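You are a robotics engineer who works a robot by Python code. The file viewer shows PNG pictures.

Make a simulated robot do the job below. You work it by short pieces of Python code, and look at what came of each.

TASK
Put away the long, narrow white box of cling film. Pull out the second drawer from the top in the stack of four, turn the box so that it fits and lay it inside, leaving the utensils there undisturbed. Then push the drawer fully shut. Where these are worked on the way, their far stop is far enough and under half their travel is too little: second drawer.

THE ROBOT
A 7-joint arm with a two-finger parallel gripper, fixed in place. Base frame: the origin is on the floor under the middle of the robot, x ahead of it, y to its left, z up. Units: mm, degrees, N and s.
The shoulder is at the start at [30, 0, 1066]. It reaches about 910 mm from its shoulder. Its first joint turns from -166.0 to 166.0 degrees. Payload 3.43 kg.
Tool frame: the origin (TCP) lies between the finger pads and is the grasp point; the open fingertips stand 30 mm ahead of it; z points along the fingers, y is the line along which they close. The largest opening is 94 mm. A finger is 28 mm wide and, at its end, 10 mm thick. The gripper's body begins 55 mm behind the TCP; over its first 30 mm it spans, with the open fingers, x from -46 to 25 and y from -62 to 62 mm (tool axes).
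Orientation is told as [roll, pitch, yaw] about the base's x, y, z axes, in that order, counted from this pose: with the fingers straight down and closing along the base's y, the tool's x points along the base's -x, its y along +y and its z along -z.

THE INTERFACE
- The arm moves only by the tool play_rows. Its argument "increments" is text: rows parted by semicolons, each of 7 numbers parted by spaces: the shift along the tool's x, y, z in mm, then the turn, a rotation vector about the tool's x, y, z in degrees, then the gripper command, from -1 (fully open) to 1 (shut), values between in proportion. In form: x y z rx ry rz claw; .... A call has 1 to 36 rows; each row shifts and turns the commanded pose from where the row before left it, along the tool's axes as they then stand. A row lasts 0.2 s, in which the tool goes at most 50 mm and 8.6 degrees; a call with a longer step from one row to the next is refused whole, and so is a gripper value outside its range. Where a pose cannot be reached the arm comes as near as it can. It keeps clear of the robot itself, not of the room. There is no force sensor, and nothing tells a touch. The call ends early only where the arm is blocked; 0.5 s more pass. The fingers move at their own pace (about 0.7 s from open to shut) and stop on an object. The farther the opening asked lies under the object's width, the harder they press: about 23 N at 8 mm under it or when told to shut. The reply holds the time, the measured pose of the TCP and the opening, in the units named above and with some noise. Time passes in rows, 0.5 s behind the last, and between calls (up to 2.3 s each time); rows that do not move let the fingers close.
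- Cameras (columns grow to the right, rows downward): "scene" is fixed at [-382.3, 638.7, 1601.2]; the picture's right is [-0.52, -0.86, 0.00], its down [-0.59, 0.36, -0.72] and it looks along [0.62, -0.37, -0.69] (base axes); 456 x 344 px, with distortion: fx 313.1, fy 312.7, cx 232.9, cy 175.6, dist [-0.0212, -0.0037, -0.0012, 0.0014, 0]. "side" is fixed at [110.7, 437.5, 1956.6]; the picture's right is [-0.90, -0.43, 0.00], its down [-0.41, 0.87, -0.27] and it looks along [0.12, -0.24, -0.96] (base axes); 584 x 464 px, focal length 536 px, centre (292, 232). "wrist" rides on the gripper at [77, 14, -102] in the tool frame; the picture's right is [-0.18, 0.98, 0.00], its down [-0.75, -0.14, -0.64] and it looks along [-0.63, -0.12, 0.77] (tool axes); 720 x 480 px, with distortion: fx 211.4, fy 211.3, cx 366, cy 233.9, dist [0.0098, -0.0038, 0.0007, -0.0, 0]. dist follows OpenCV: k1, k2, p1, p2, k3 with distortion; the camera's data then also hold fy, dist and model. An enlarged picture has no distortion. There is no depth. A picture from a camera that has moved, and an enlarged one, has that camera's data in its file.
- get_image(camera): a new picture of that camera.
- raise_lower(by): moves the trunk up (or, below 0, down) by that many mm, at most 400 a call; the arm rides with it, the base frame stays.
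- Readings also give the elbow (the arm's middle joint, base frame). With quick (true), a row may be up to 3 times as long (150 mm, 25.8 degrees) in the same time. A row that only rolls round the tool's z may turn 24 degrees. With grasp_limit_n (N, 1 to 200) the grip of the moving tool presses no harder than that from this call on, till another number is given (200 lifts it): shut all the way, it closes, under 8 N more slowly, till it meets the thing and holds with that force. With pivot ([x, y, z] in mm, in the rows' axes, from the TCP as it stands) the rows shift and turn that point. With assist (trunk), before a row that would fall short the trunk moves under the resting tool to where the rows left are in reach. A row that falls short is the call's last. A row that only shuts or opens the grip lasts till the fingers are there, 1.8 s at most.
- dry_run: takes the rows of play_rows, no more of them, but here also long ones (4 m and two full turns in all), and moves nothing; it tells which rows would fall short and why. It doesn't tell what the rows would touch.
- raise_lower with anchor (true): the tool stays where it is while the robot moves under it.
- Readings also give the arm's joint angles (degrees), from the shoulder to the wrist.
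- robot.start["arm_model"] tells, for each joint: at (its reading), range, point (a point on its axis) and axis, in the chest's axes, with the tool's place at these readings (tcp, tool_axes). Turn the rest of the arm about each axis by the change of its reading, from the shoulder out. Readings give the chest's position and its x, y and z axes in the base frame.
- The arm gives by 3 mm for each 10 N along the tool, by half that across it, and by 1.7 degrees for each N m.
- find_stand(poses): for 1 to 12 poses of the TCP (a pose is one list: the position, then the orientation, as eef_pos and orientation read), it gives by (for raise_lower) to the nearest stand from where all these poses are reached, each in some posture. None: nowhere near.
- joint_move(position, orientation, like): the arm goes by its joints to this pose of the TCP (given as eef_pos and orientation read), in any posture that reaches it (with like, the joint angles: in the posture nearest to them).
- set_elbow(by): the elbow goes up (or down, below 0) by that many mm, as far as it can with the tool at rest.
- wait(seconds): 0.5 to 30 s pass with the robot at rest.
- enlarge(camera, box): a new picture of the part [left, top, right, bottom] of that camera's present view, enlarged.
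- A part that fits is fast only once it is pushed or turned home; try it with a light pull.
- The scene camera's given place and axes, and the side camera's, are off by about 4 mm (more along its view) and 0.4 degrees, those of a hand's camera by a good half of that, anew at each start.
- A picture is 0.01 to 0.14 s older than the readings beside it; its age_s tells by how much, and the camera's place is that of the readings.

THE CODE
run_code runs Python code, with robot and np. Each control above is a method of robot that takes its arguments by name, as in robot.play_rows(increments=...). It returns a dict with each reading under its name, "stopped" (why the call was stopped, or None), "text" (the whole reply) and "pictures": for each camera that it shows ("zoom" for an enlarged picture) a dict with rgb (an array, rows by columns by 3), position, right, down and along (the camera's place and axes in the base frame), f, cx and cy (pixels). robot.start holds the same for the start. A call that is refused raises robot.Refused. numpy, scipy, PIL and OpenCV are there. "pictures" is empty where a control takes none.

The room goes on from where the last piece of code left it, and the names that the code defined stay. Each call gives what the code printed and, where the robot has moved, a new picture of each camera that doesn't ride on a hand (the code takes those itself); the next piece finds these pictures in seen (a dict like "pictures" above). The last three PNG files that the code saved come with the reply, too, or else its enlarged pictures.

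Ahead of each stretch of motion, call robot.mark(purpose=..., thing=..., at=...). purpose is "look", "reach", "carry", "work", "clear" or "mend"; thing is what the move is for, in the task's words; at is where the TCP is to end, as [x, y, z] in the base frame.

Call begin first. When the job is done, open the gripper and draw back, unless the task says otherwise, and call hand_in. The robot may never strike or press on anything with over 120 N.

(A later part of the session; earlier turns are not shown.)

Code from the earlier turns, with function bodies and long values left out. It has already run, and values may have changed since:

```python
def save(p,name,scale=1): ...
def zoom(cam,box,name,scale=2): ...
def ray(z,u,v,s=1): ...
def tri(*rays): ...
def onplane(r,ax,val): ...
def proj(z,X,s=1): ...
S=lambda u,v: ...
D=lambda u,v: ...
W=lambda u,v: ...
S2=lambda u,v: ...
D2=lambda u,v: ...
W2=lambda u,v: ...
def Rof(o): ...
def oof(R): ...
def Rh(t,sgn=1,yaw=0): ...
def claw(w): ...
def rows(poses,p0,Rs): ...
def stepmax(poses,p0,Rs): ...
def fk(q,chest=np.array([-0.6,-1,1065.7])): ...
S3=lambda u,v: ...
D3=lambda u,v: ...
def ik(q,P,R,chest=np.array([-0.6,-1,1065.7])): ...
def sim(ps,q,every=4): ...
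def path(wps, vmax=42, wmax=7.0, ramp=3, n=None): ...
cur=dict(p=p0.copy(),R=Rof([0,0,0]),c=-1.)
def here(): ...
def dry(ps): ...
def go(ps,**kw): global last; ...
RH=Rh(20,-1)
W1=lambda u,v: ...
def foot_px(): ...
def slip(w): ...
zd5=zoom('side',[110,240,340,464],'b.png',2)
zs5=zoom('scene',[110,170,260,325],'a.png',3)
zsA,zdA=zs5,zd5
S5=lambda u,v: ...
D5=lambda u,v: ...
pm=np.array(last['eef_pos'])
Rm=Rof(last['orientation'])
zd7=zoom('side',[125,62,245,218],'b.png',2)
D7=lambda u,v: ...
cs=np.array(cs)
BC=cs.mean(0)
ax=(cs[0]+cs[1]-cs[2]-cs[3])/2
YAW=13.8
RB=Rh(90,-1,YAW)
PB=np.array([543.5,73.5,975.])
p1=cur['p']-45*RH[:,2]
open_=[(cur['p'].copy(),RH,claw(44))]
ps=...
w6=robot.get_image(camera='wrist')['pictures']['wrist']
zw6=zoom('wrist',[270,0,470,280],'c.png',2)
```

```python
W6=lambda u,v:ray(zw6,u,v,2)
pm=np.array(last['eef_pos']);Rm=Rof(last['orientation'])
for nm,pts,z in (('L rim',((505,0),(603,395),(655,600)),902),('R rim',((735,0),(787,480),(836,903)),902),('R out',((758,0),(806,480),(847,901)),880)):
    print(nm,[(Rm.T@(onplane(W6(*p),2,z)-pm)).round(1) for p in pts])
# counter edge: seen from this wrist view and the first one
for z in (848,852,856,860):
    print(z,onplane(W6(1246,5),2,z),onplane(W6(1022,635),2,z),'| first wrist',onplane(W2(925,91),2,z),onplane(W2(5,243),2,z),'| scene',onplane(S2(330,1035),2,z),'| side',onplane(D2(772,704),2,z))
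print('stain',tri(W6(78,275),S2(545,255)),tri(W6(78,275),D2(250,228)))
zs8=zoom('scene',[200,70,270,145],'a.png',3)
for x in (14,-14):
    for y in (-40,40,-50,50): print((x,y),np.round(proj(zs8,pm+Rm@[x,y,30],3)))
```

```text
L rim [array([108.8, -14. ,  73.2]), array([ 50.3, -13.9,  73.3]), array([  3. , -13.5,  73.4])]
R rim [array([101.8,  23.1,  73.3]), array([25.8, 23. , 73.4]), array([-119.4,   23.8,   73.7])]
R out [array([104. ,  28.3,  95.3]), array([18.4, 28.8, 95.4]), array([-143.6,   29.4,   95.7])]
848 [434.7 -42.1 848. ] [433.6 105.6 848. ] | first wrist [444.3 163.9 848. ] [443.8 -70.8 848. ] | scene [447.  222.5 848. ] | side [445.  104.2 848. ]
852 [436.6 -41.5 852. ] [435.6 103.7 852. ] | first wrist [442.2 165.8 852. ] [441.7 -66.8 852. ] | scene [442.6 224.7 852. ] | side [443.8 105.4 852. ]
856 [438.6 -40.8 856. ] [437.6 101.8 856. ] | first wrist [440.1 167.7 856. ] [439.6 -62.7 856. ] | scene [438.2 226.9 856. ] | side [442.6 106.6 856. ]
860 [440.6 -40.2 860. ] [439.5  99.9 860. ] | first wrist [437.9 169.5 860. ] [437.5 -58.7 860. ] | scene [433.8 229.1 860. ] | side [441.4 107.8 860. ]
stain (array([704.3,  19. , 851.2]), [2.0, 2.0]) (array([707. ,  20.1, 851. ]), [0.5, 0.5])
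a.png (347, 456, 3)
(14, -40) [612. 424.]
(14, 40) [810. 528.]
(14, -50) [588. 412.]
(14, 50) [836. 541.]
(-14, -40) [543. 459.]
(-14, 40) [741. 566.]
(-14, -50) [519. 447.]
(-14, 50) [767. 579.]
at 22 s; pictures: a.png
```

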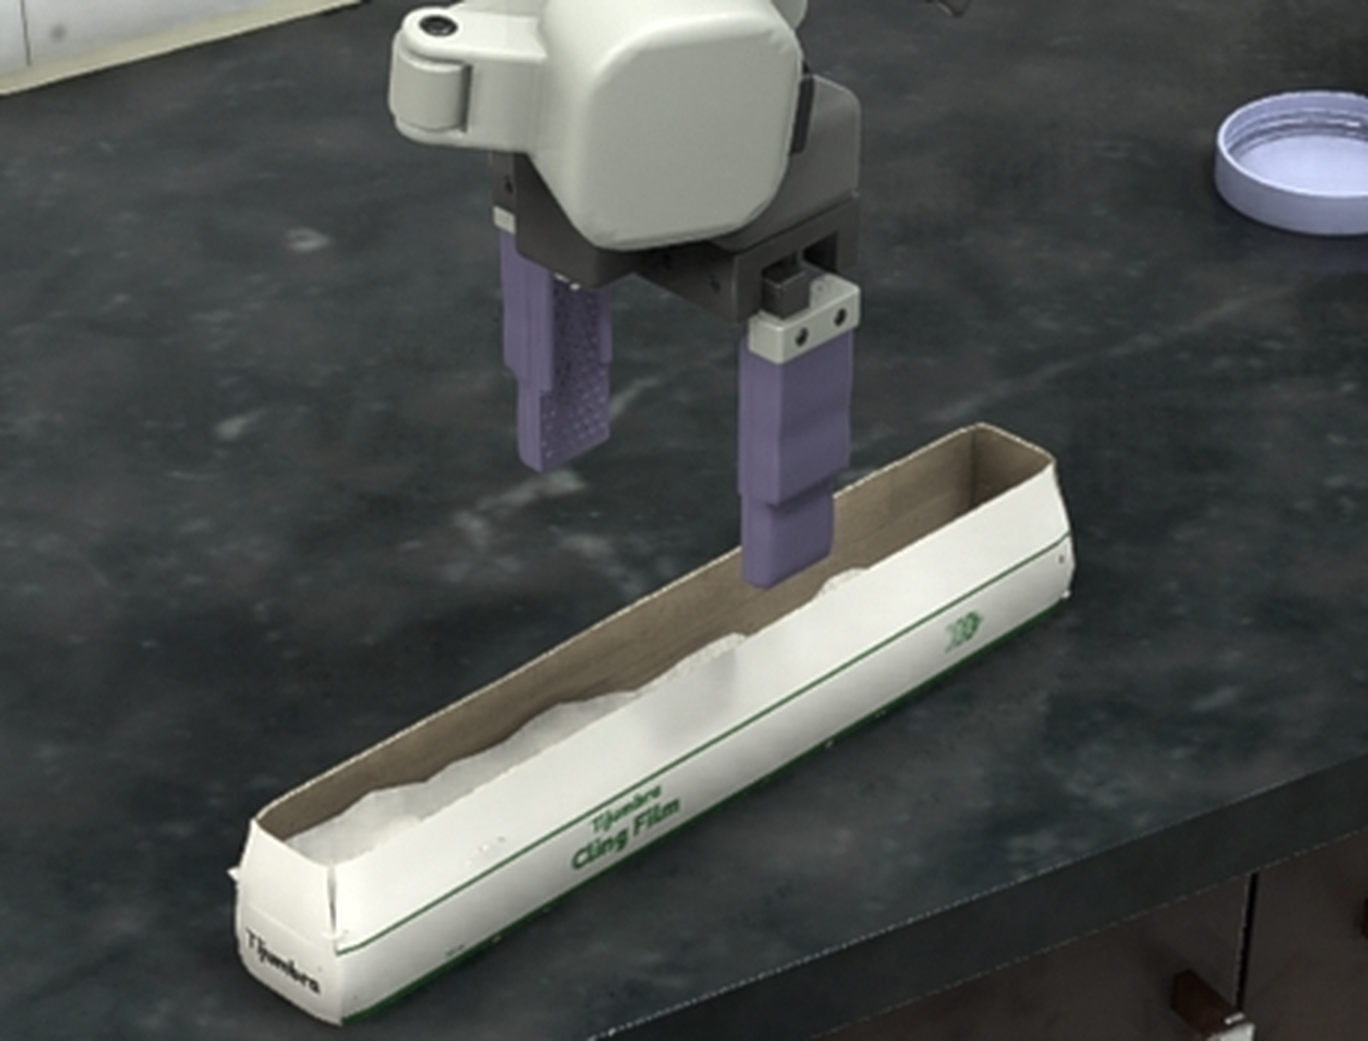

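```python
GB=pm+4.5*Rm[:,1];GB[1]-=0.5;GB[2]=896;GBc=GB-[0,0.8,0.3]
print(GB)
ps=path([here(),(GBc+[0,0,40],RB,claw(78)),(GBc,RB,claw(76))],vmax=24,ramp=2)+[(GBc,RB,1.0)]
robot.mark(purpose='reach',thing='box of cling film',at=GB.round().tolist())
r=go(ps,grasp_limit_n=16)
w7=robot.get_image(camera='wrist')['pictures']['wrist'];save(w7,'w.png',2)
zs9=zoom('scene',[200,70,270,145],'a.png',3)
```

```text
[539.22990567  73.62658776 896.        ]
clock: 26.9
eef_pos: [539.7, 74.0, 897.6]
orientation: [0.2, 0.2, 103.8]
grip_width: 47.7
joint angles: [17.5, 45.0, 36.6, 98.1, -34.3, 48.7, -69.4]
elbow: [304.2, -60.0, 1301.8]
joints allow a turn about the tool's z of: [310.0, -120.0]
trunk travel left (down, up): [-75.0, 515.0]
chest position: [0.0, 0.3, 1064.6]
chest axes: [[1.0, 0.0, -0.0002], [0.0, 1.0, 0.0], [0.0002, 0.0, 1.0]]
stopped None | cmd [539.2  72.8 895.7] [  0.    0.  103.8]
a.png (347, 456, 3)
at 27 s; pictures: scene, side, w.png, a.png
```

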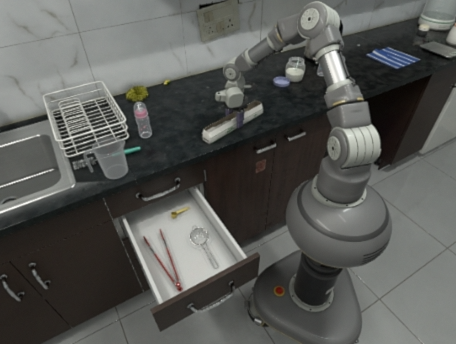

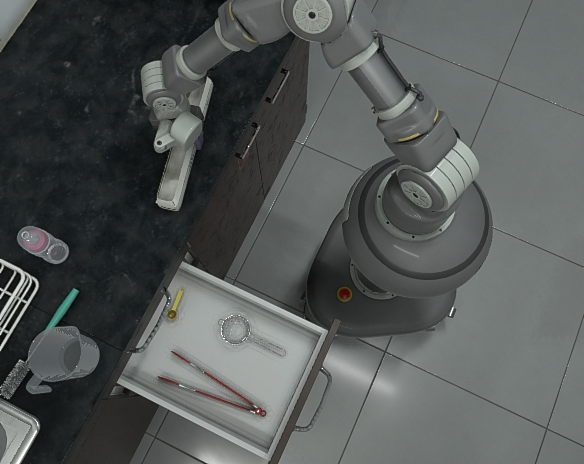

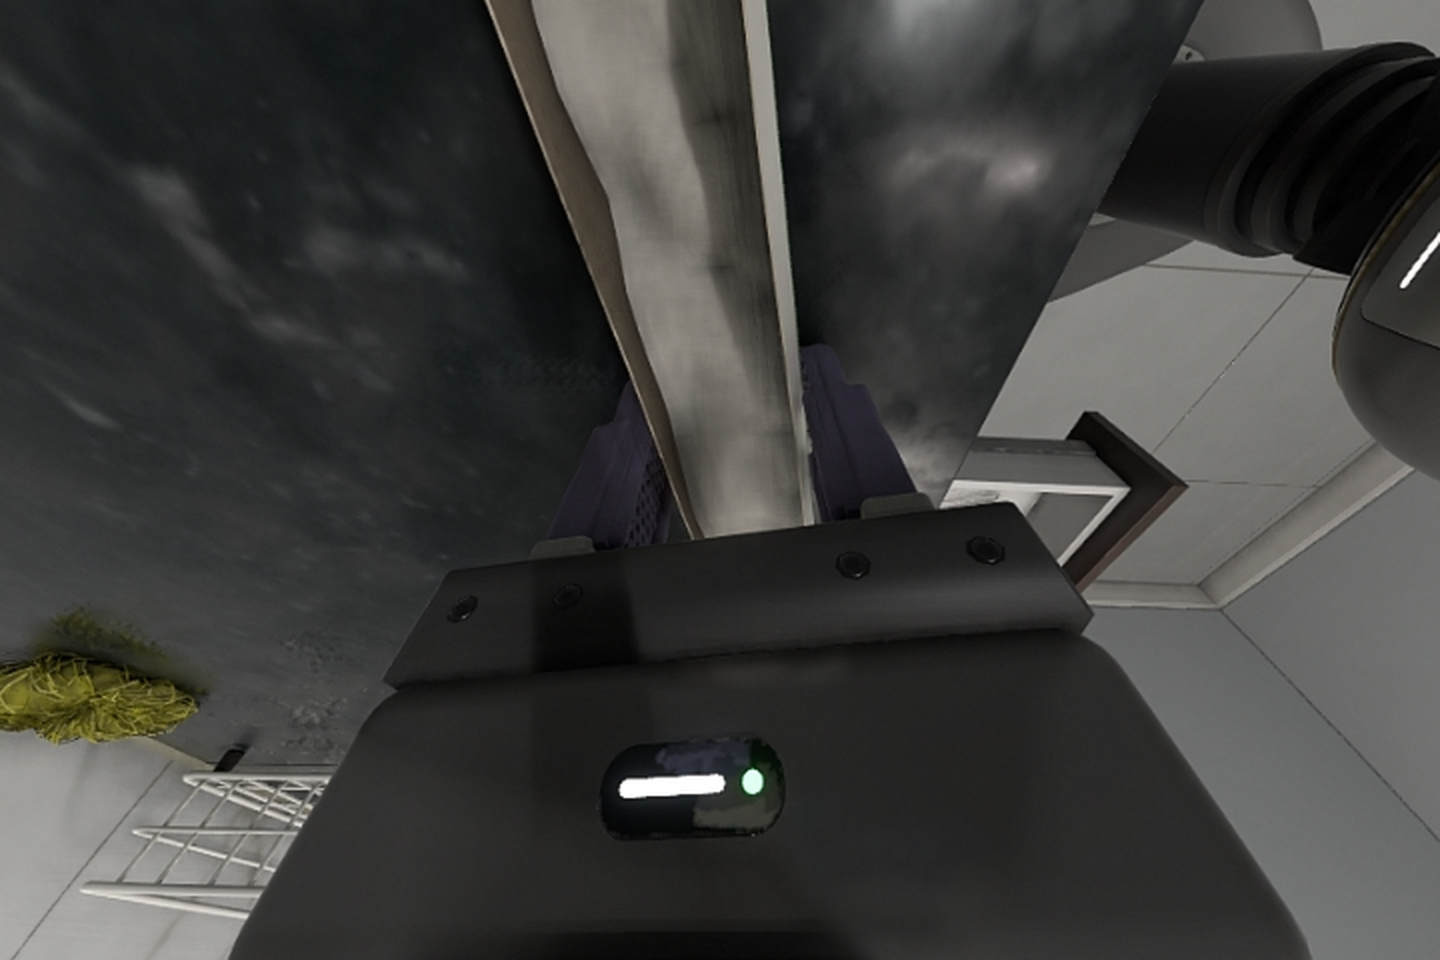

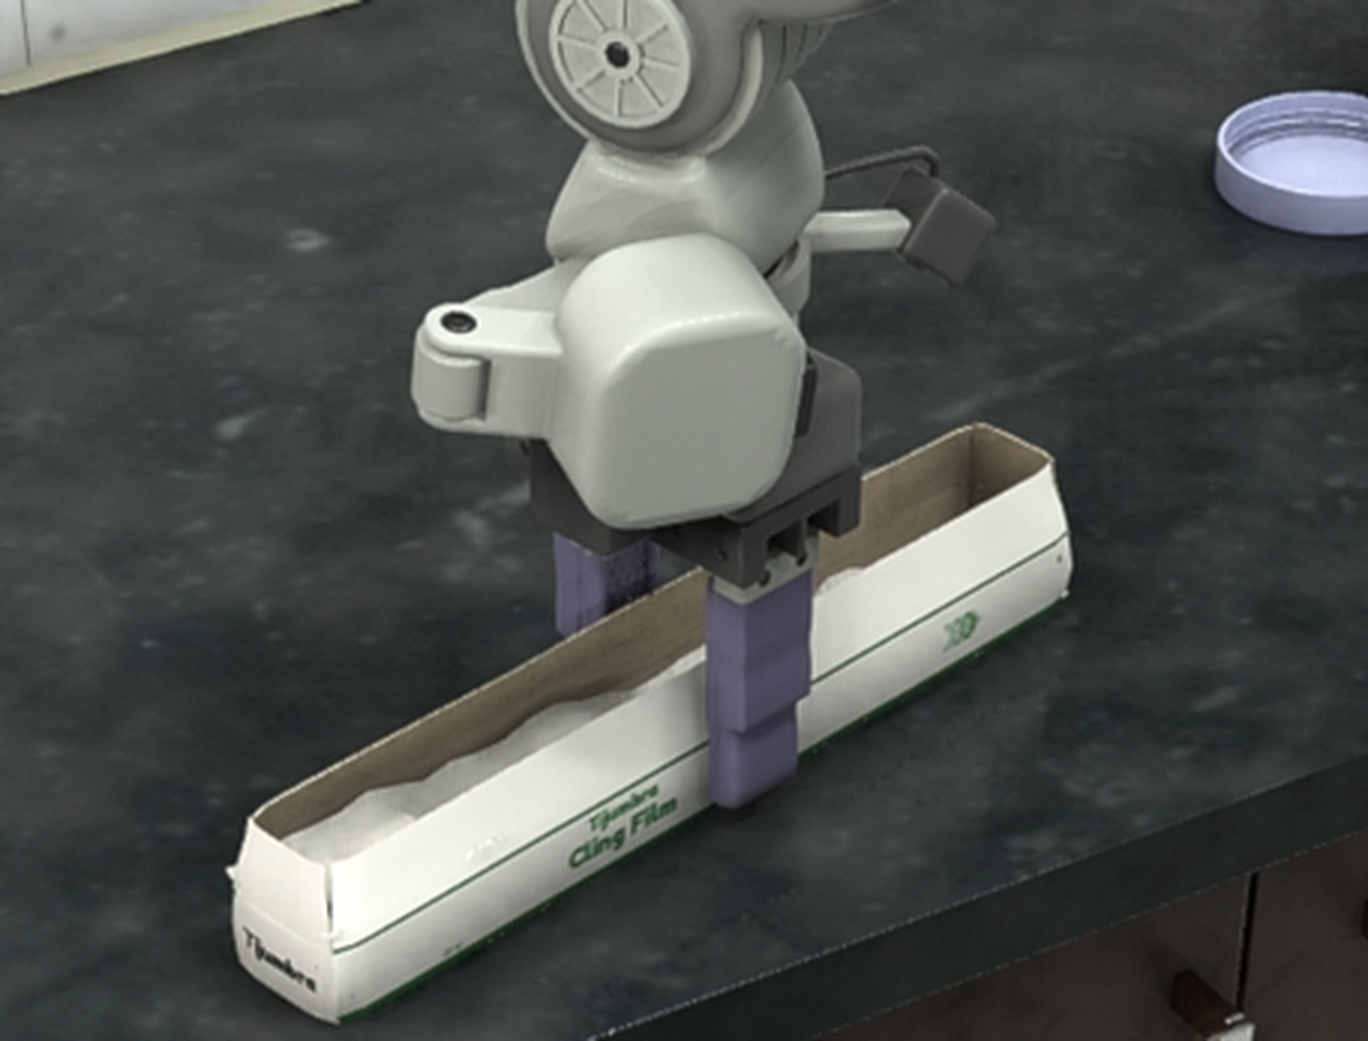

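```python
RD=Rh(90,-1,87.5);print(oof(RD))
PA=np.array([243,462,825.])
ps=path([here(),(cur['p']+[-2,3,45],RB,1),(np.array([490,150,968.]),Rh(90,-1,28),1),(np.array([360,330,962.]),Rh(90,-1,65),1),(np.array([258,447,905.]),Rh(90,-1,85),1),(PA,RD,1)],vmax=36,wmax=6,ramp=3)
dry(ps);qd=sim(ps,last['joint angles'],2)
# clearance of the box's corners over the counter
worst=1e9
for P,R,c in ps[2:]:
    for a in np.linspace(-156,156,14):
        for b in (-25,25):
            X=P+R@[a,b,42]
            d=np.hypot(max(0,438-X[0]),max(0,X[2]-857));worst=min(worst,d)
print('min clearance to counter',worst)
full=ps+path([(PA,RD,1),(np.array([258,462,606.]),RD,1)],vmax=25,ramp=2)
dry(full[:36])
```

```text
[  0.    0.  177.5]
21 rows (np.float64(34.5), np.float64(5.8)) every row is in reach
2 [539.  74. 922.] [ 18.  43.  38.  98. -33.  51. -70.] elb [ 292.  -64. 1313.] wr [ 539.   74. 1127.] 0.0
4 [521. 101. 959.] [ 18.  39.  42.  99. -31.  55. -74.] elb [ 274.  -56. 1333.] wr [ 521.  101. 1164.] 0.0
6 [485. 158. 968.] [ 14.  36.  46. 103. -32.  54. -75.] elb [ 265.  -34. 1344.] wr [ 484.  158. 1173.] 0.0
8 [446. 215. 967.] [  9.  36.  49. 106. -33.  54. -76.] elb [ 264.  -10. 1347.] wr [ 446.  215. 1172.] 0.0
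10 [405. 271. 965.] [  3.  37.  52. 107. -35.  54. -77.] elb [ 266.   17. 1345.] wr [ 405.  271. 1170.] 0.0
12 [364. 325. 962.] [ -5.  38.  54. 107. -38.  55. -78.] elb [ 270.   49. 1337.] wr [ 364.  325. 1167.] 0.0
14 [320. 378. 952.] [-13.  41.  54. 105. -41.  55. -77.] elb [ 272.   88. 1325.] wr [ 320.  377. 1157.] 0.0
16 [277. 426. 928.] [-23.  46.  53. 102. -44.  55. -75.] elb [ 273.  134. 1303.] wr [ 278.  426. 1133.] 0.0
18 [249. 456. 876.] [-30.  53.  49. 100. -50.  52. -74.] elb [ 277.  176. 1268.] wr [ 249.  456. 1081.] 0.0
20 [243. 462. 834.] [-33.  57.  46.  99. -53.  49. -73.] elb [ 282.  196. 1244.] wr [ 243.  462. 1039.] 0.0
21 [243. 462. 825.] [-34.  58.  46.  99. -54.  48. -72.] elb [ 282.  199. 1239.] wr [ 243.  462. 1030.] 0.0
min clearance to counter 22.74080422396021
32 rows (np.float64(34.5), np.float64(5.8)) every row is in reach
at 27 s; pictures: scene, side
```

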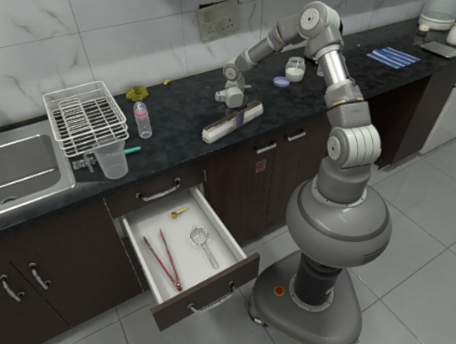

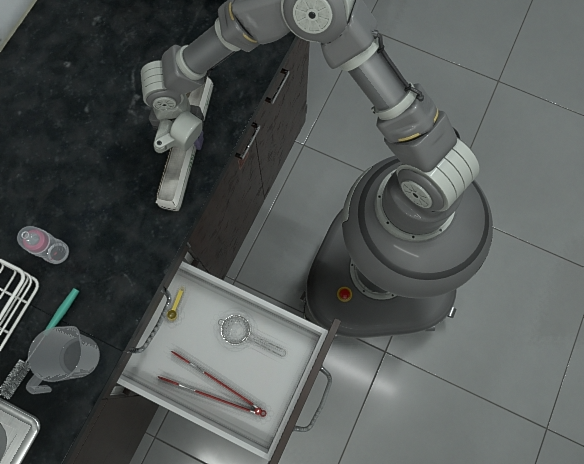

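```python
ps=path([here(),(cur['p']+[-2,3,45],RB,1),(np.array([490,150,968.]),Rh(90,-1,28),1),(np.array([355,335,966.]),Rh(90,-1,65),1),(np.array([252,451,912.]),Rh(90,-1,85),1),(PA,RD,1)],vmax=36,wmax=6,ramp=3)
robot.mark(purpose='carry',thing='box of cling film',at=[258,462,607])
r=go(ps)
w8=robot.get_image(camera='wrist')['pictures']['wrist'];save(w8,'w.png',2)
zdB=zoom('side',[110,240,340,464],'b.png',2)
zsB=zoom('scene',[110,130,270,325],'a.png',3)
```

```text
clock: 31.7
eef_pos: [242.0, 463.3, 827.0]
orientation: [0.0, -0.2, 177.4]
grip_width: 47.7
joint angles: [-33.6, 57.5, 45.6, 99.2, -53.8, 48.1, -72.6]
elbow: [280.6, 201.8, 1238.0]
joints allow a turn about the tool's z of: [330.0, -110.0]
trunk travel left (down, up): [-75.0, 515.0]
chest position: [0.0, 0.6, 1064.3]
chest axes: [[1.0, 0.0, -0.0002], [0.0, 1.0, -0.0003], [0.0002, 0.0003, 1.0]]
stopped None | cmd [243. 462. 825.] [  0.    0.  177.5]
b.png (464, 584, 3)
a.png (347, 456, 3)
at 32 s; pictures: scene, side, w.png, b.png, a.png
```

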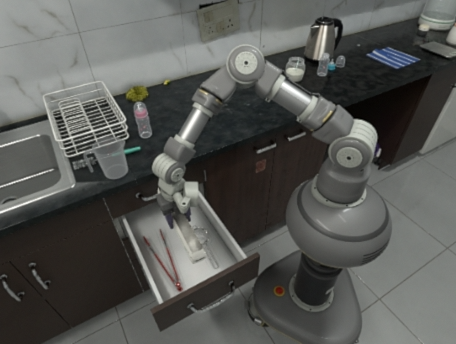

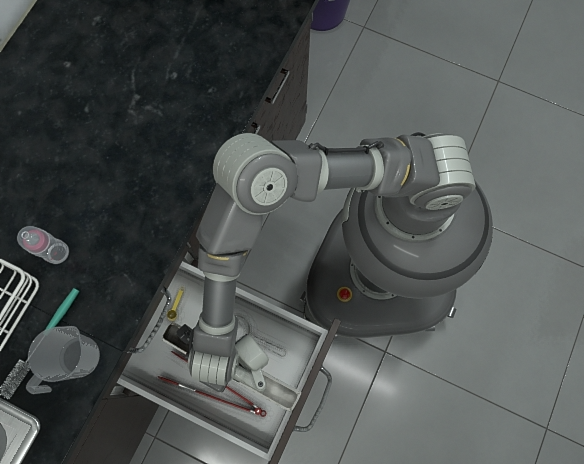

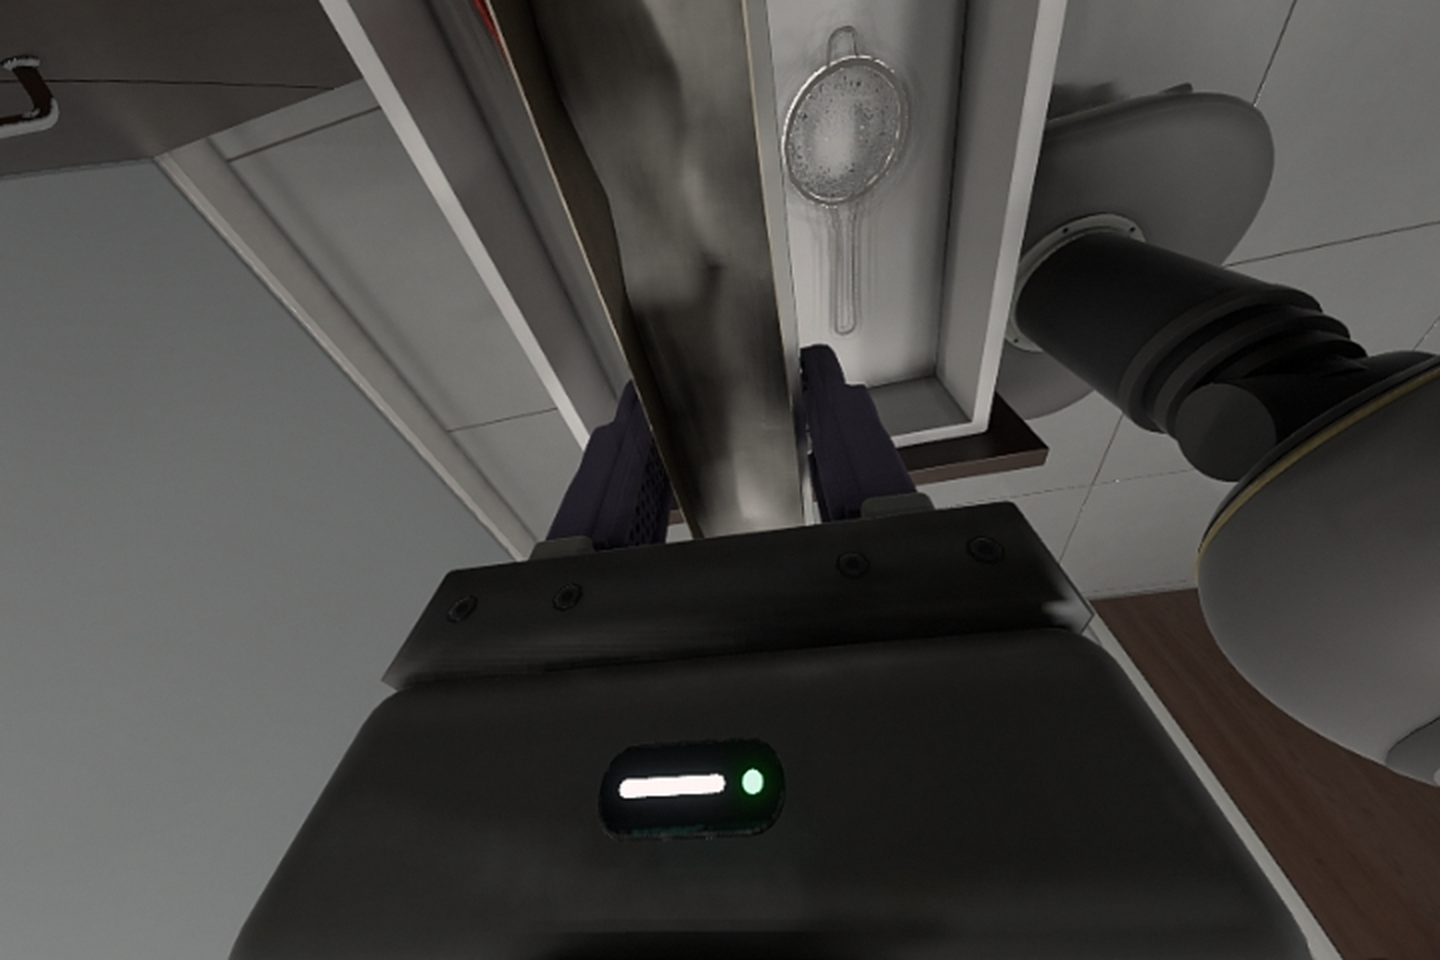

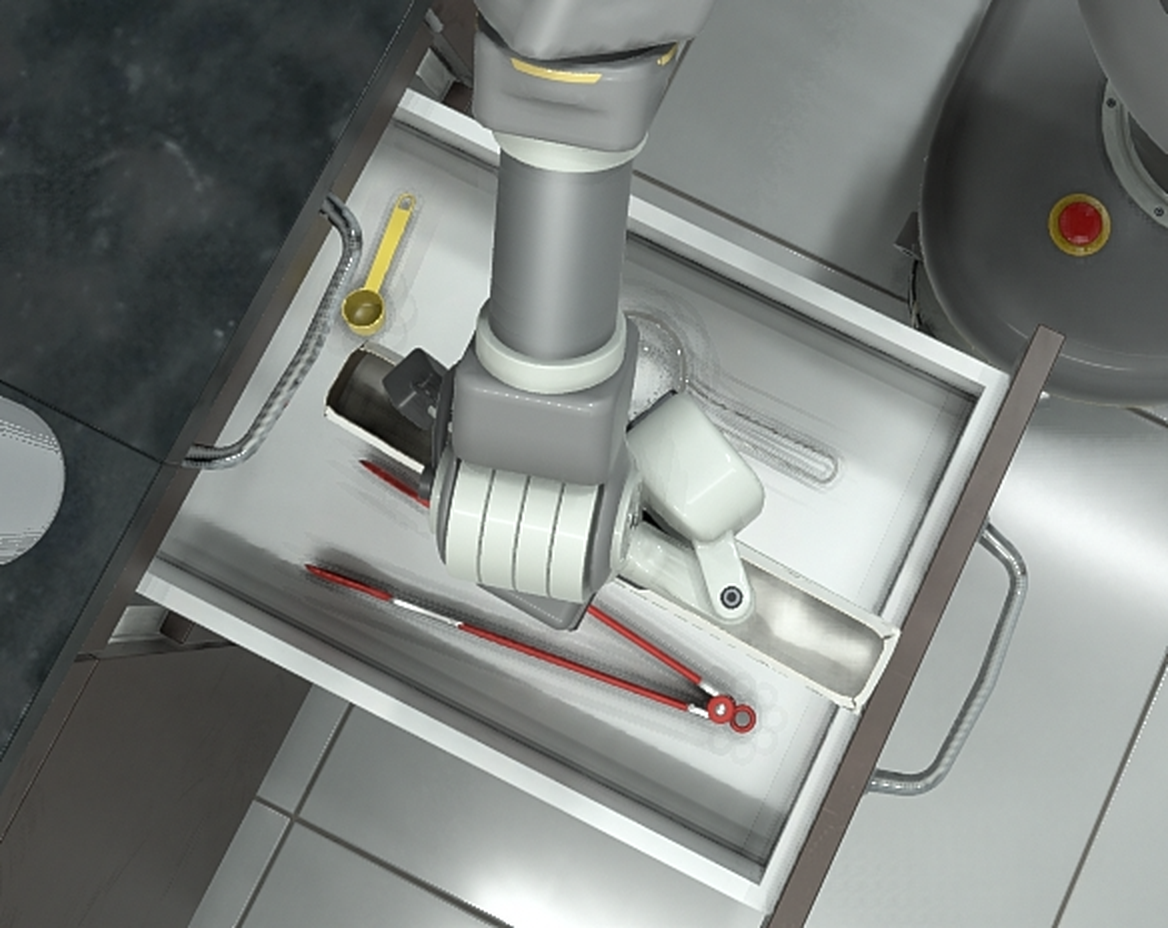

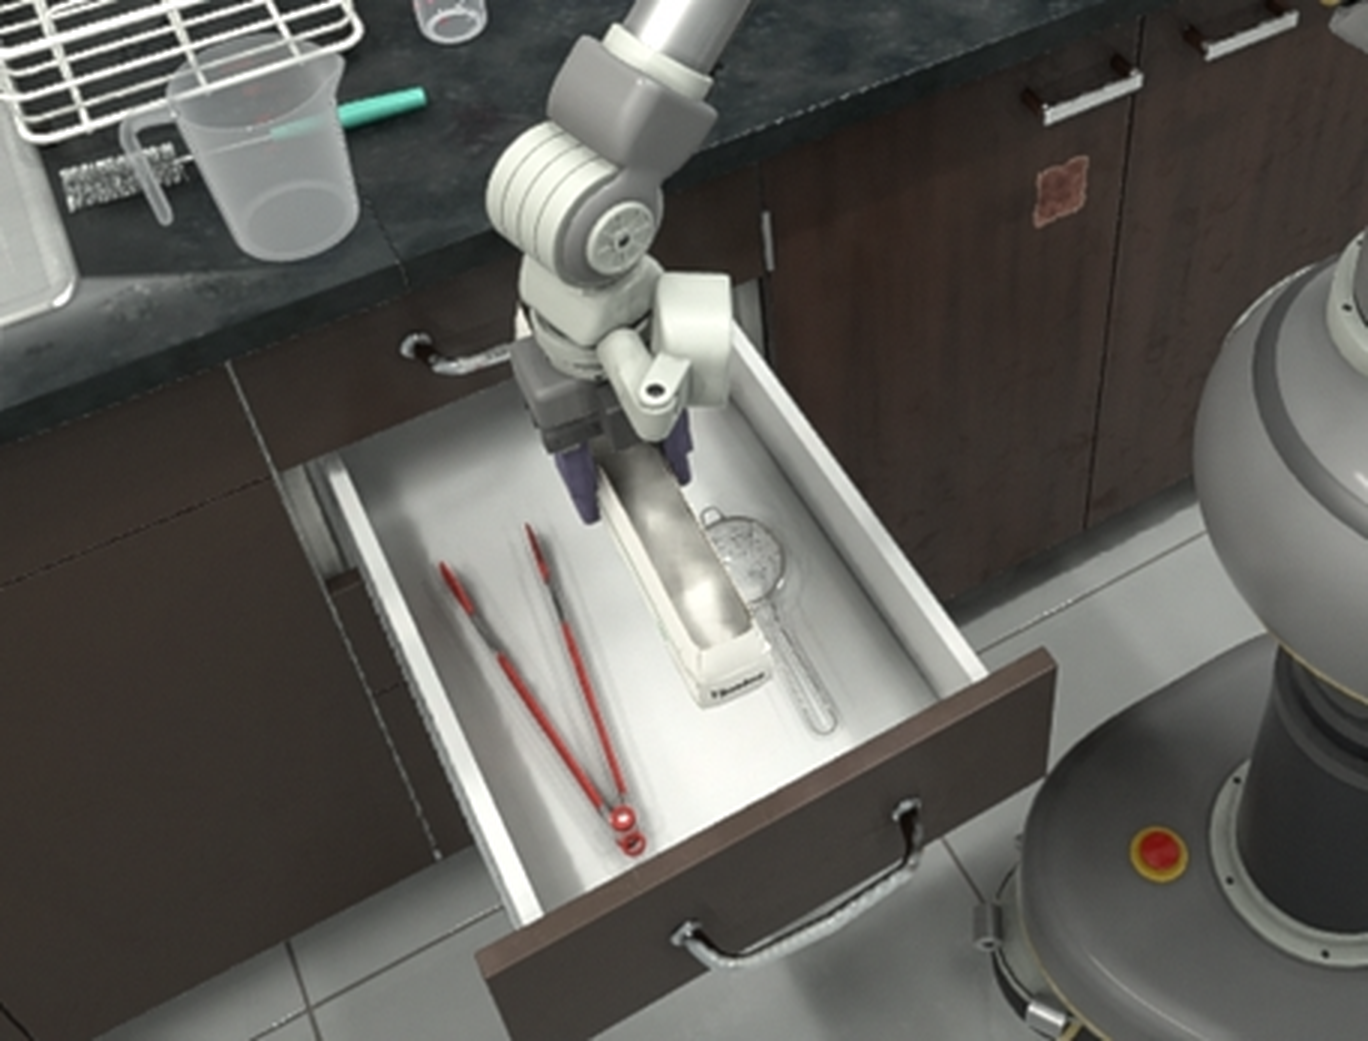

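```python
DB=lambda u,v:ray(zdB,u,v,2);W8=lambda u,v:ray(w8,u,v,2);W7=lambda u,v:ray(w7,u,v,2);SB=lambda u,v:ray(zsB,u,v,3)
print('box far end',onplane(DB(362,346),2,828),onplane(DB(327,412),2,828),'near end',onplane(DB(899,629),2,808),onplane(DB(857,712),2,808))
print('top handle front',onplane(DB(305,372),2,748), 'front panel inner',onplane(DB(905,600),2,675))
print('panel corner outer',tri(W8(1046,464),W7(1187,485),W6(1401,754)),tri(W8(1046,464),DB(1064,335)),tri(DB(1064,335),SB(1056,663)))
print('panel corner inner',tri(W8(1047,448),W7(1172,487),W6(1381,757)))
print('inner wall corner',tri(W8(973,422),W7(1111,495),W6(1297,776)),tri(W8(973,422),DB(984,384)))
print('floor corner',tri(W8(937,376),W6(1203,772)),tri(W8(937,376),DB(977,398)))
print('strainer centre',tri(W8(846,133),D5(628,370)),tri(W8(846,133),S5(783,438)))
print('strainer handle end',tri(W8(846,333),D5(836,470)),tri(W8(846,333),S5(898,656)))
for z in (555,560,565,570): print(z,onplane(W8(937,376),2,z),onplane(W8(964,40),2,z))
zw8=zoom('wrist',[380,0,540,250],'c.png',2)
```

```text
box far end [388.9 439.3 828. ] [388.9 475.6 828. ] near end [ 85.9 447.1 808. ] [ 87.9 491.4 808. ]
top handle front [429.6 464.8 748. ] front panel inner [ 86.6 432.8 675. ]
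panel corner outer (array([ 63.9, 259.8, 677.8]), [0.2, 1.3, 1.3]) (array([ 66.5, 262. , 680.1]), [0.2, 0.2]) (array([ 66.5, 261.7, 670.7]), [0.9, 0.9])
panel corner inner (array([ 78.9, 262.2, 678.6]), [1.9, 1.6, 2.2])
inner wall corner (array([ 92.9, 303.6, 647.9]), [0.3, 2.0, 2.2]) (array([ 95.6, 304.4, 650.4]), [0.7, 0.7])
floor corner (array([129.1, 324.7, 617.8]), [5.6, 5.6]) (array([ 95.5, 305.5, 575.1]), [0.2, 0.2])
strainer centre (array([293.4, 382.6, 601.4]), [1.0, 1.0]) (array([293.8, 382.5, 596.2]), [1.7, 1.7])
strainer handle end (array([154.6, 382.6, 571.7]), [1.1, 1.1]) (array([152.1, 384.9, 566.1]), [2.2, 2.2])
555 [ 82.8 297.2 555. ] [319.6 298.7 555. ]
560 [ 85.9 299.2 560. ] [319.6 300.7 560. ]
565 [ 89.1 301.2 565. ] [319.6 302.7 565. ]
570 [ 92.3 303.2 570. ] [319.6 304.7 570. ]
c.png (482, 720, 3)
at 32 s; pictures: c.png
```

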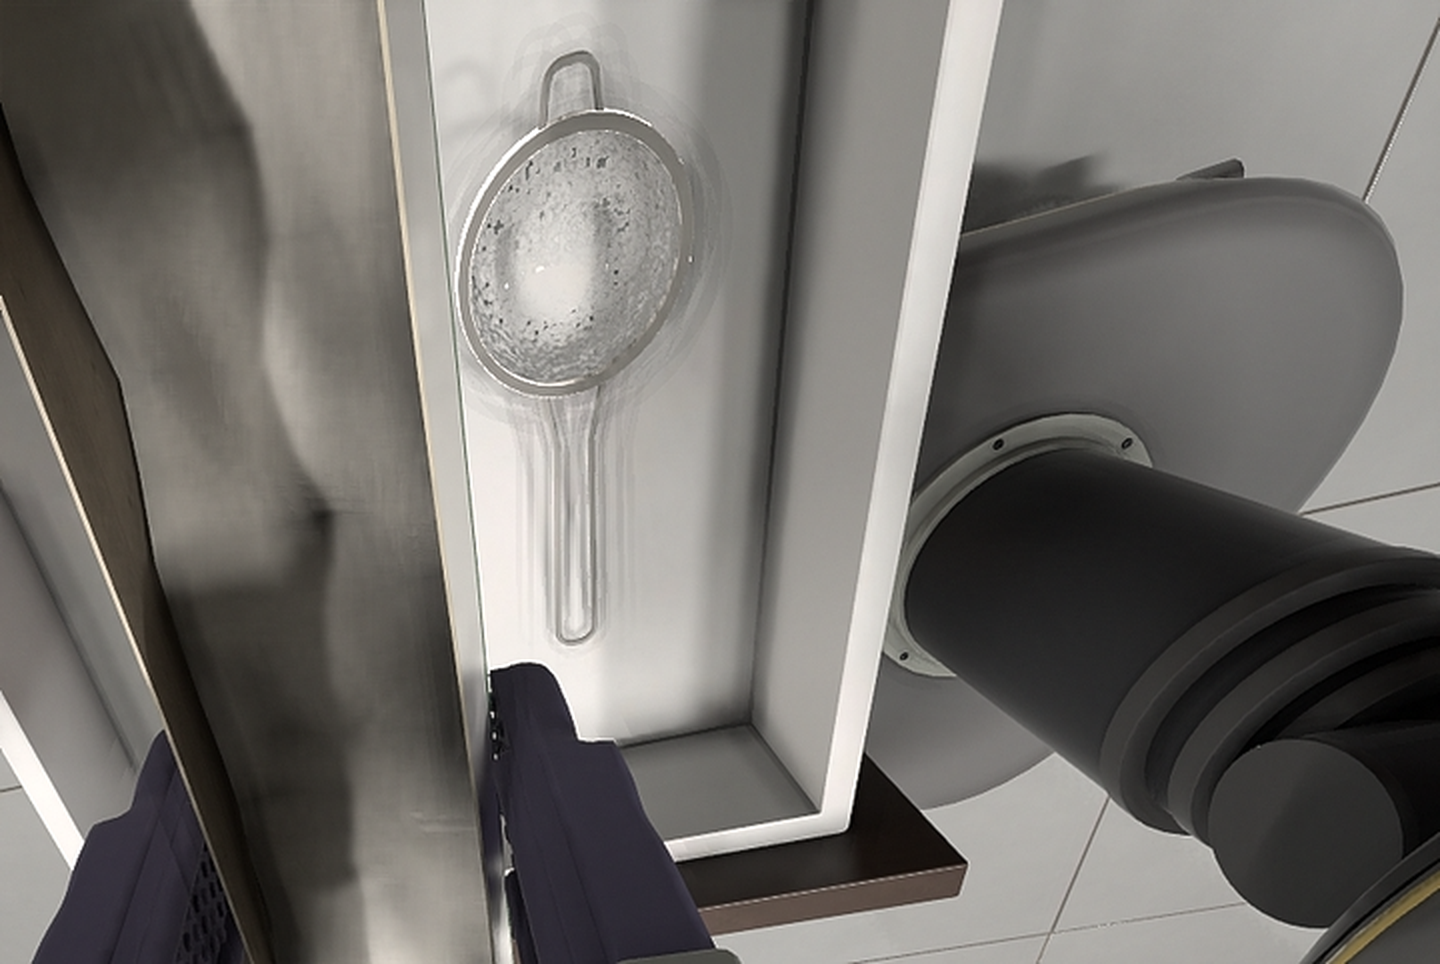

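```python
PD=np.array([263,463,608.5])
ps=path([here(),(np.array([251,462.5,785.]),RD,1),(np.array([255,463,742.]),RD,1),(np.array([263,463,700.]),RD,1),(PD+[0,0,18],RD,1)],vmax=22,ramp=2)
ps+=[(PD+[0,0,z],RD,1) for z in (11,6,2.5,0)]
dry(ps);print([np.round(p[0]).tolist() for p in ps])
robot.mark(purpose='carry',thing='box of cling film',at=[262,464,611])
r=go(ps)
w9=robot.get_image(camera='wrist')['pictures']['wrist'];save(w9,'w.png',2)
zdC=zoom('side',[110,240,340,464],'b.png',2)
zsC=zoom('scene',[130,200,240,305],'a.png',3)
```

```text
16 rows (np.float64(20.0), np.float64(0.0)) every row is in reach
[[245.0, 462.0, 819.0], [248.0, 462.0, 805.0], [251.0, 462.0, 786.0], [253.0, 463.0, 766.0], [255.0, 463.0, 746.0], [258.0, 463.0, 726.0], [263.0, 463.0, 707.0], [263.0, 463.0, 687.0], [263.0, 463.0, 667.0], [263.0, 463.0, 647.0], [263.0, 463.0, 633.0], [263.0, 463.0, 626.0], [263.0, 463.0, 620.0], [263.0, 463.0, 614.0], [263.0, 463.0, 611.0], [263.0, 463.0, 608.0]]
clock: 35.3
eef_pos: [262.9, 464.5, 609.8]
orientation: [0.0, -0.2, 177.4]
grip_width: 47.7
joint angles: [-41.0, 82.0, 32.6, 83.0, -65.4, 35.7, -70.7]
elbow: [290.7, 257.2, 1077.3]
joints allow a turn about the tool's z of: [330.0, -100.0]
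trunk travel left (down, up): [-75.0, 515.0]
chest position: [0.6, 1.3, 1058.2]
chest axes: [[1.0, 0.0, -0.0003], [0.0, 1.0, -0.0003], [0.0003, 0.0003, 1.0]]
stopped None | cmd [263.  463.  608.5] [  0.    0.  177.5]
b.png (464, 584, 3)
a.png (347, 456, 3)
at 35 s; pictures: scene, side, w.png, b.png, a.png
```

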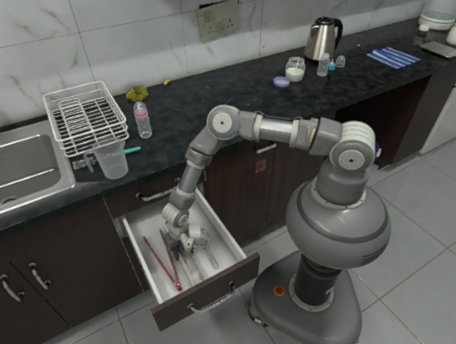

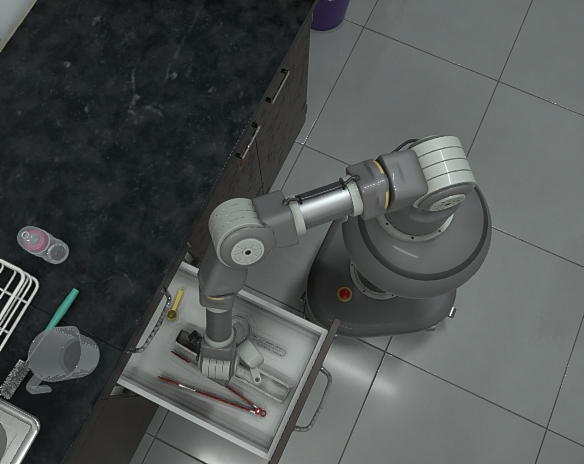

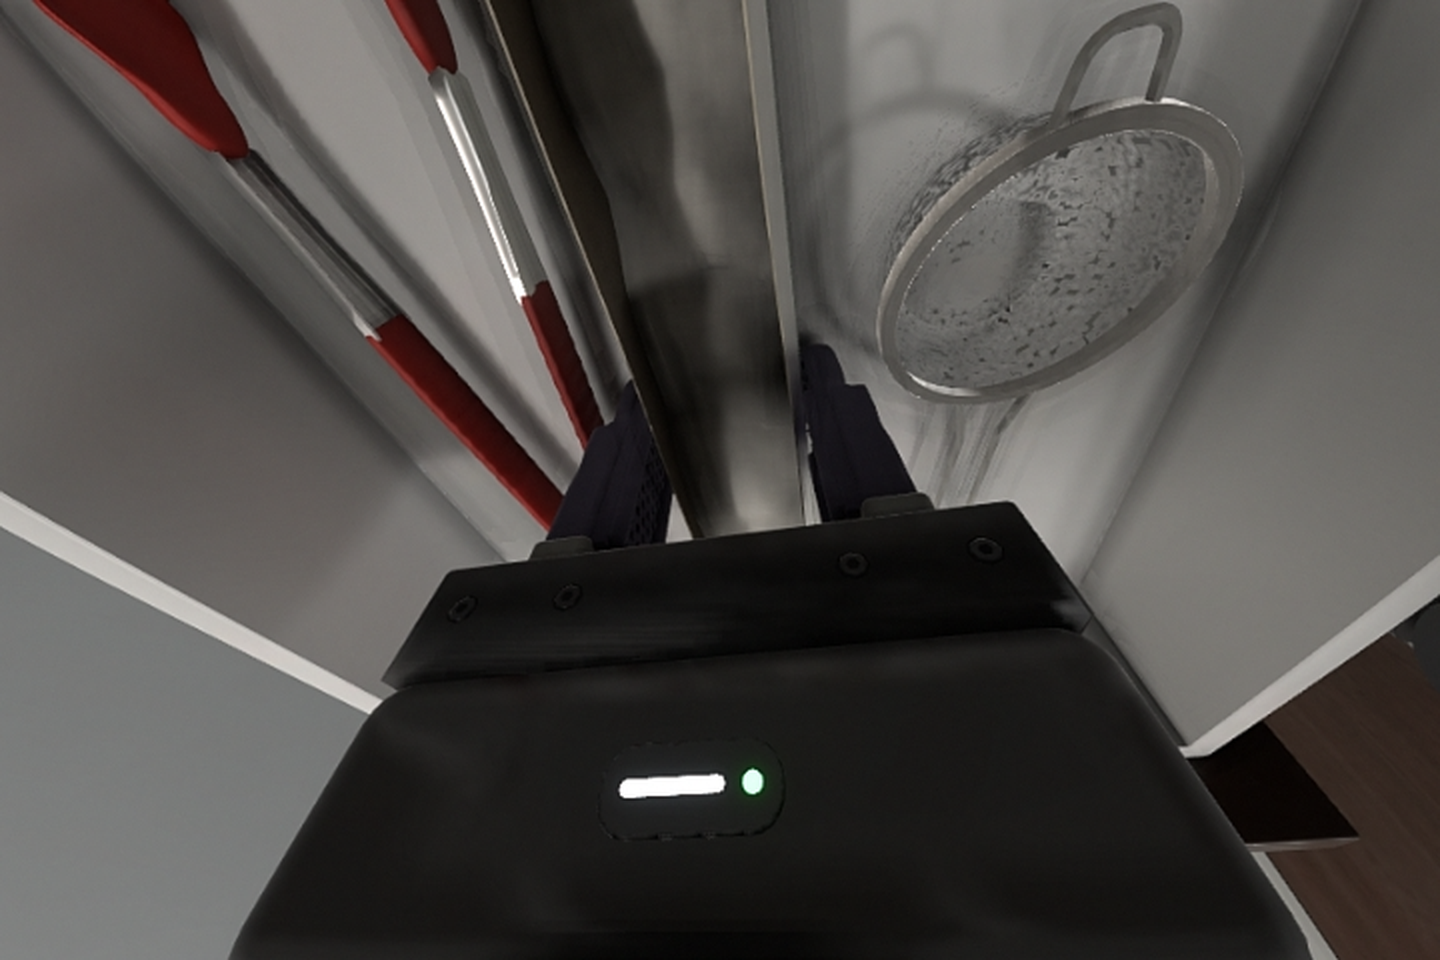

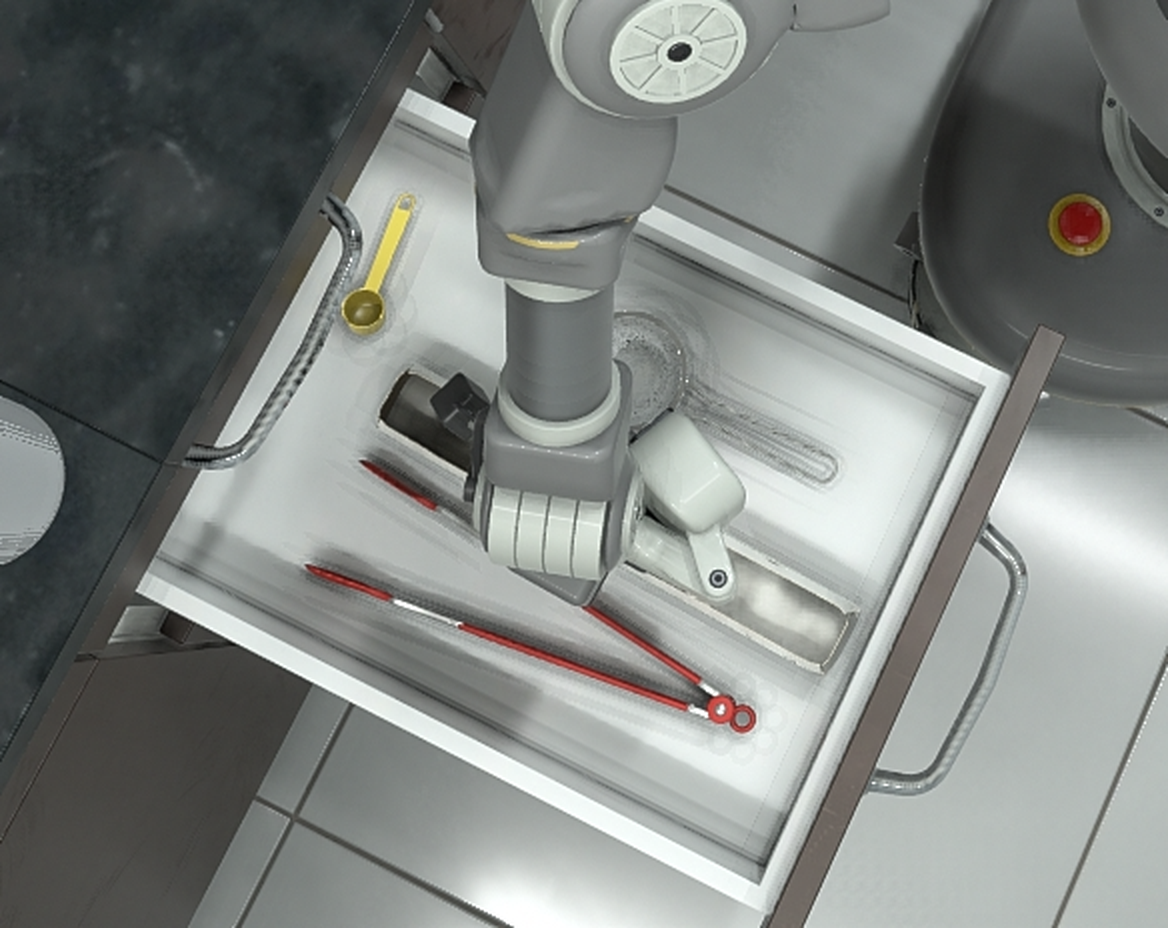

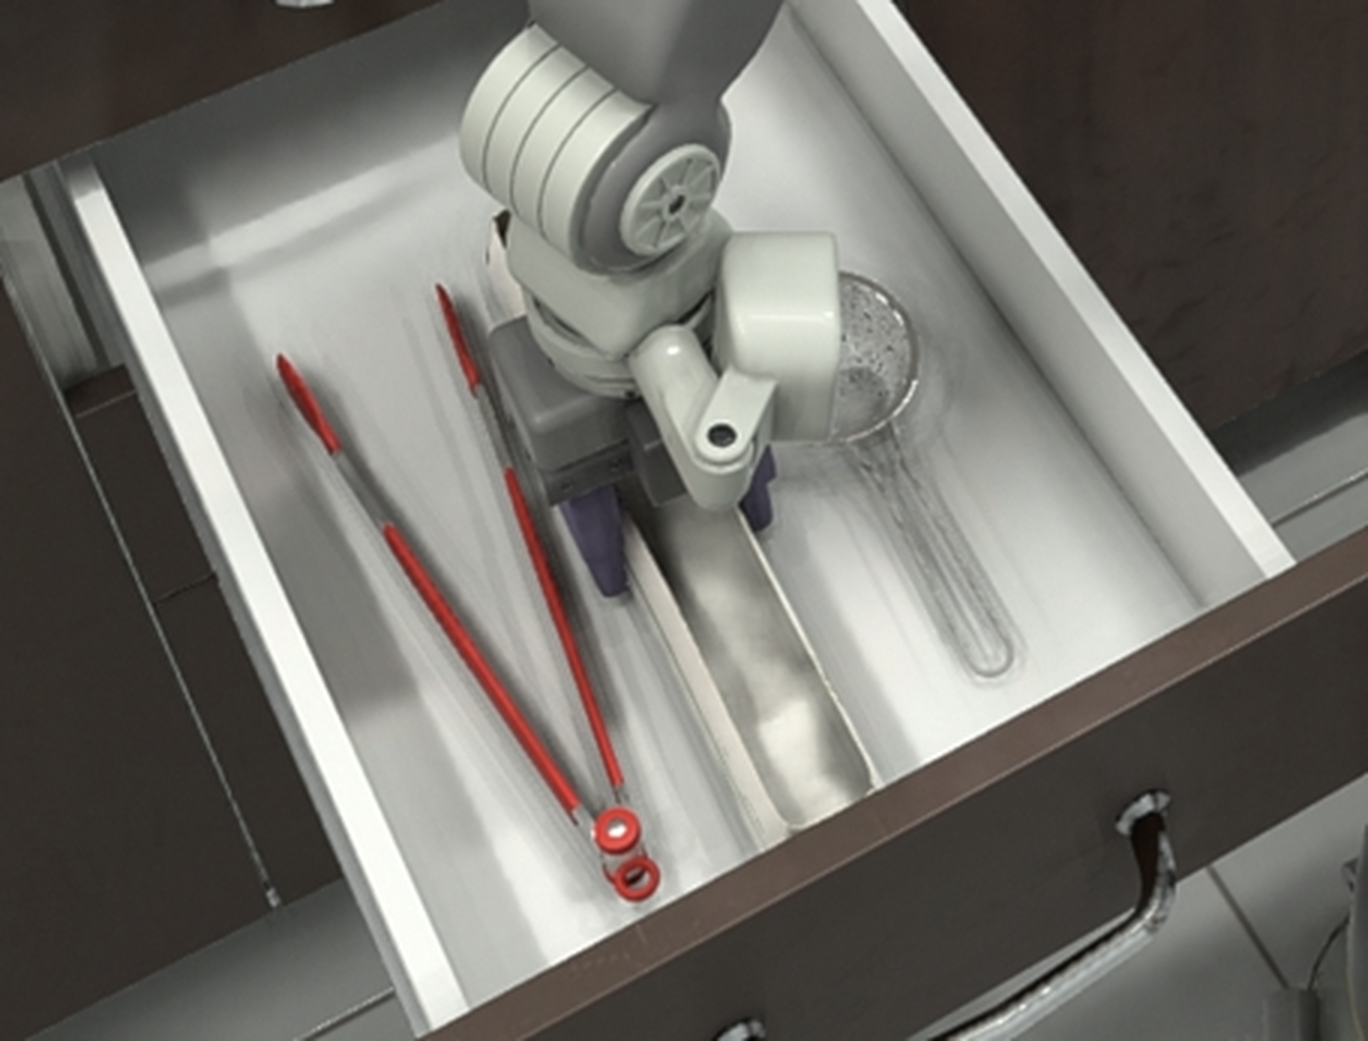

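```python
W9=lambda u,v:ray(w9,u,v,2)
print('floor corner',tri(W9(1084,583),W8(937,376)),'wall top corner',tri(W9(1183,746),W8(973,422)))
def line_from(raysA,raysB):
    # two planes through image lines -> 3D line, read at x=250
    out=[]
    for (r1,r2) in (raysA,raysB):
        n=np.cross(r1[1],r2[1]);out.append((n,n@r1[0]))
    return [np.linalg.solve(np.array([out[0][0],out[1][0],[1,0,0]]),[out[0][1],out[1][1],x]).round(1) for x in (150,300)]
print('floor edge',line_from((W9(1362,2),W9(1084,583)),(W8(964,40),W8(937,376))))
# counter height by the same camera: edge line from the two views at the box
print('counter edge',tri(W7(1200,8),W6(1246,5)))
for nm,(a,b) in dict(c=((W7(1203,3),W7(945,500)),(W6(1246,5),W6(1022,635)))).items():
    o=[]
    for r1,r2 in (a,b):
        n=np.cross(r1[1],r2[1]);o.append((n,n@r1[0]))
    print([np.linalg.solve(np.array([o[0][0],o[1][0],[0,1,0]]),[o[0][1],o[1][1],y]).round(1) for y in (0,100)])
zw9=zoom('wrist',[380,120,470,220],'c.png',2)
```

```text
floor corner (array([ 92.8, 300.3, 568.6]), [2.8, 2.8]) wall top corner (array([ 94. , 305. , 649.1]), [0.7, 0.7])
floor edge [array([150. , 306.1, 576.2]), array([300. , 306.8, 575.6])]
counter edge (array([443.5, -32.9, 865.7]), [6.2, 6.2])
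[array([442.3,   0. , 864. ]), array([440.9, 100. , 862.8])]
c.png (482, 720, 3)
at 35 s; pictures: c.png
```

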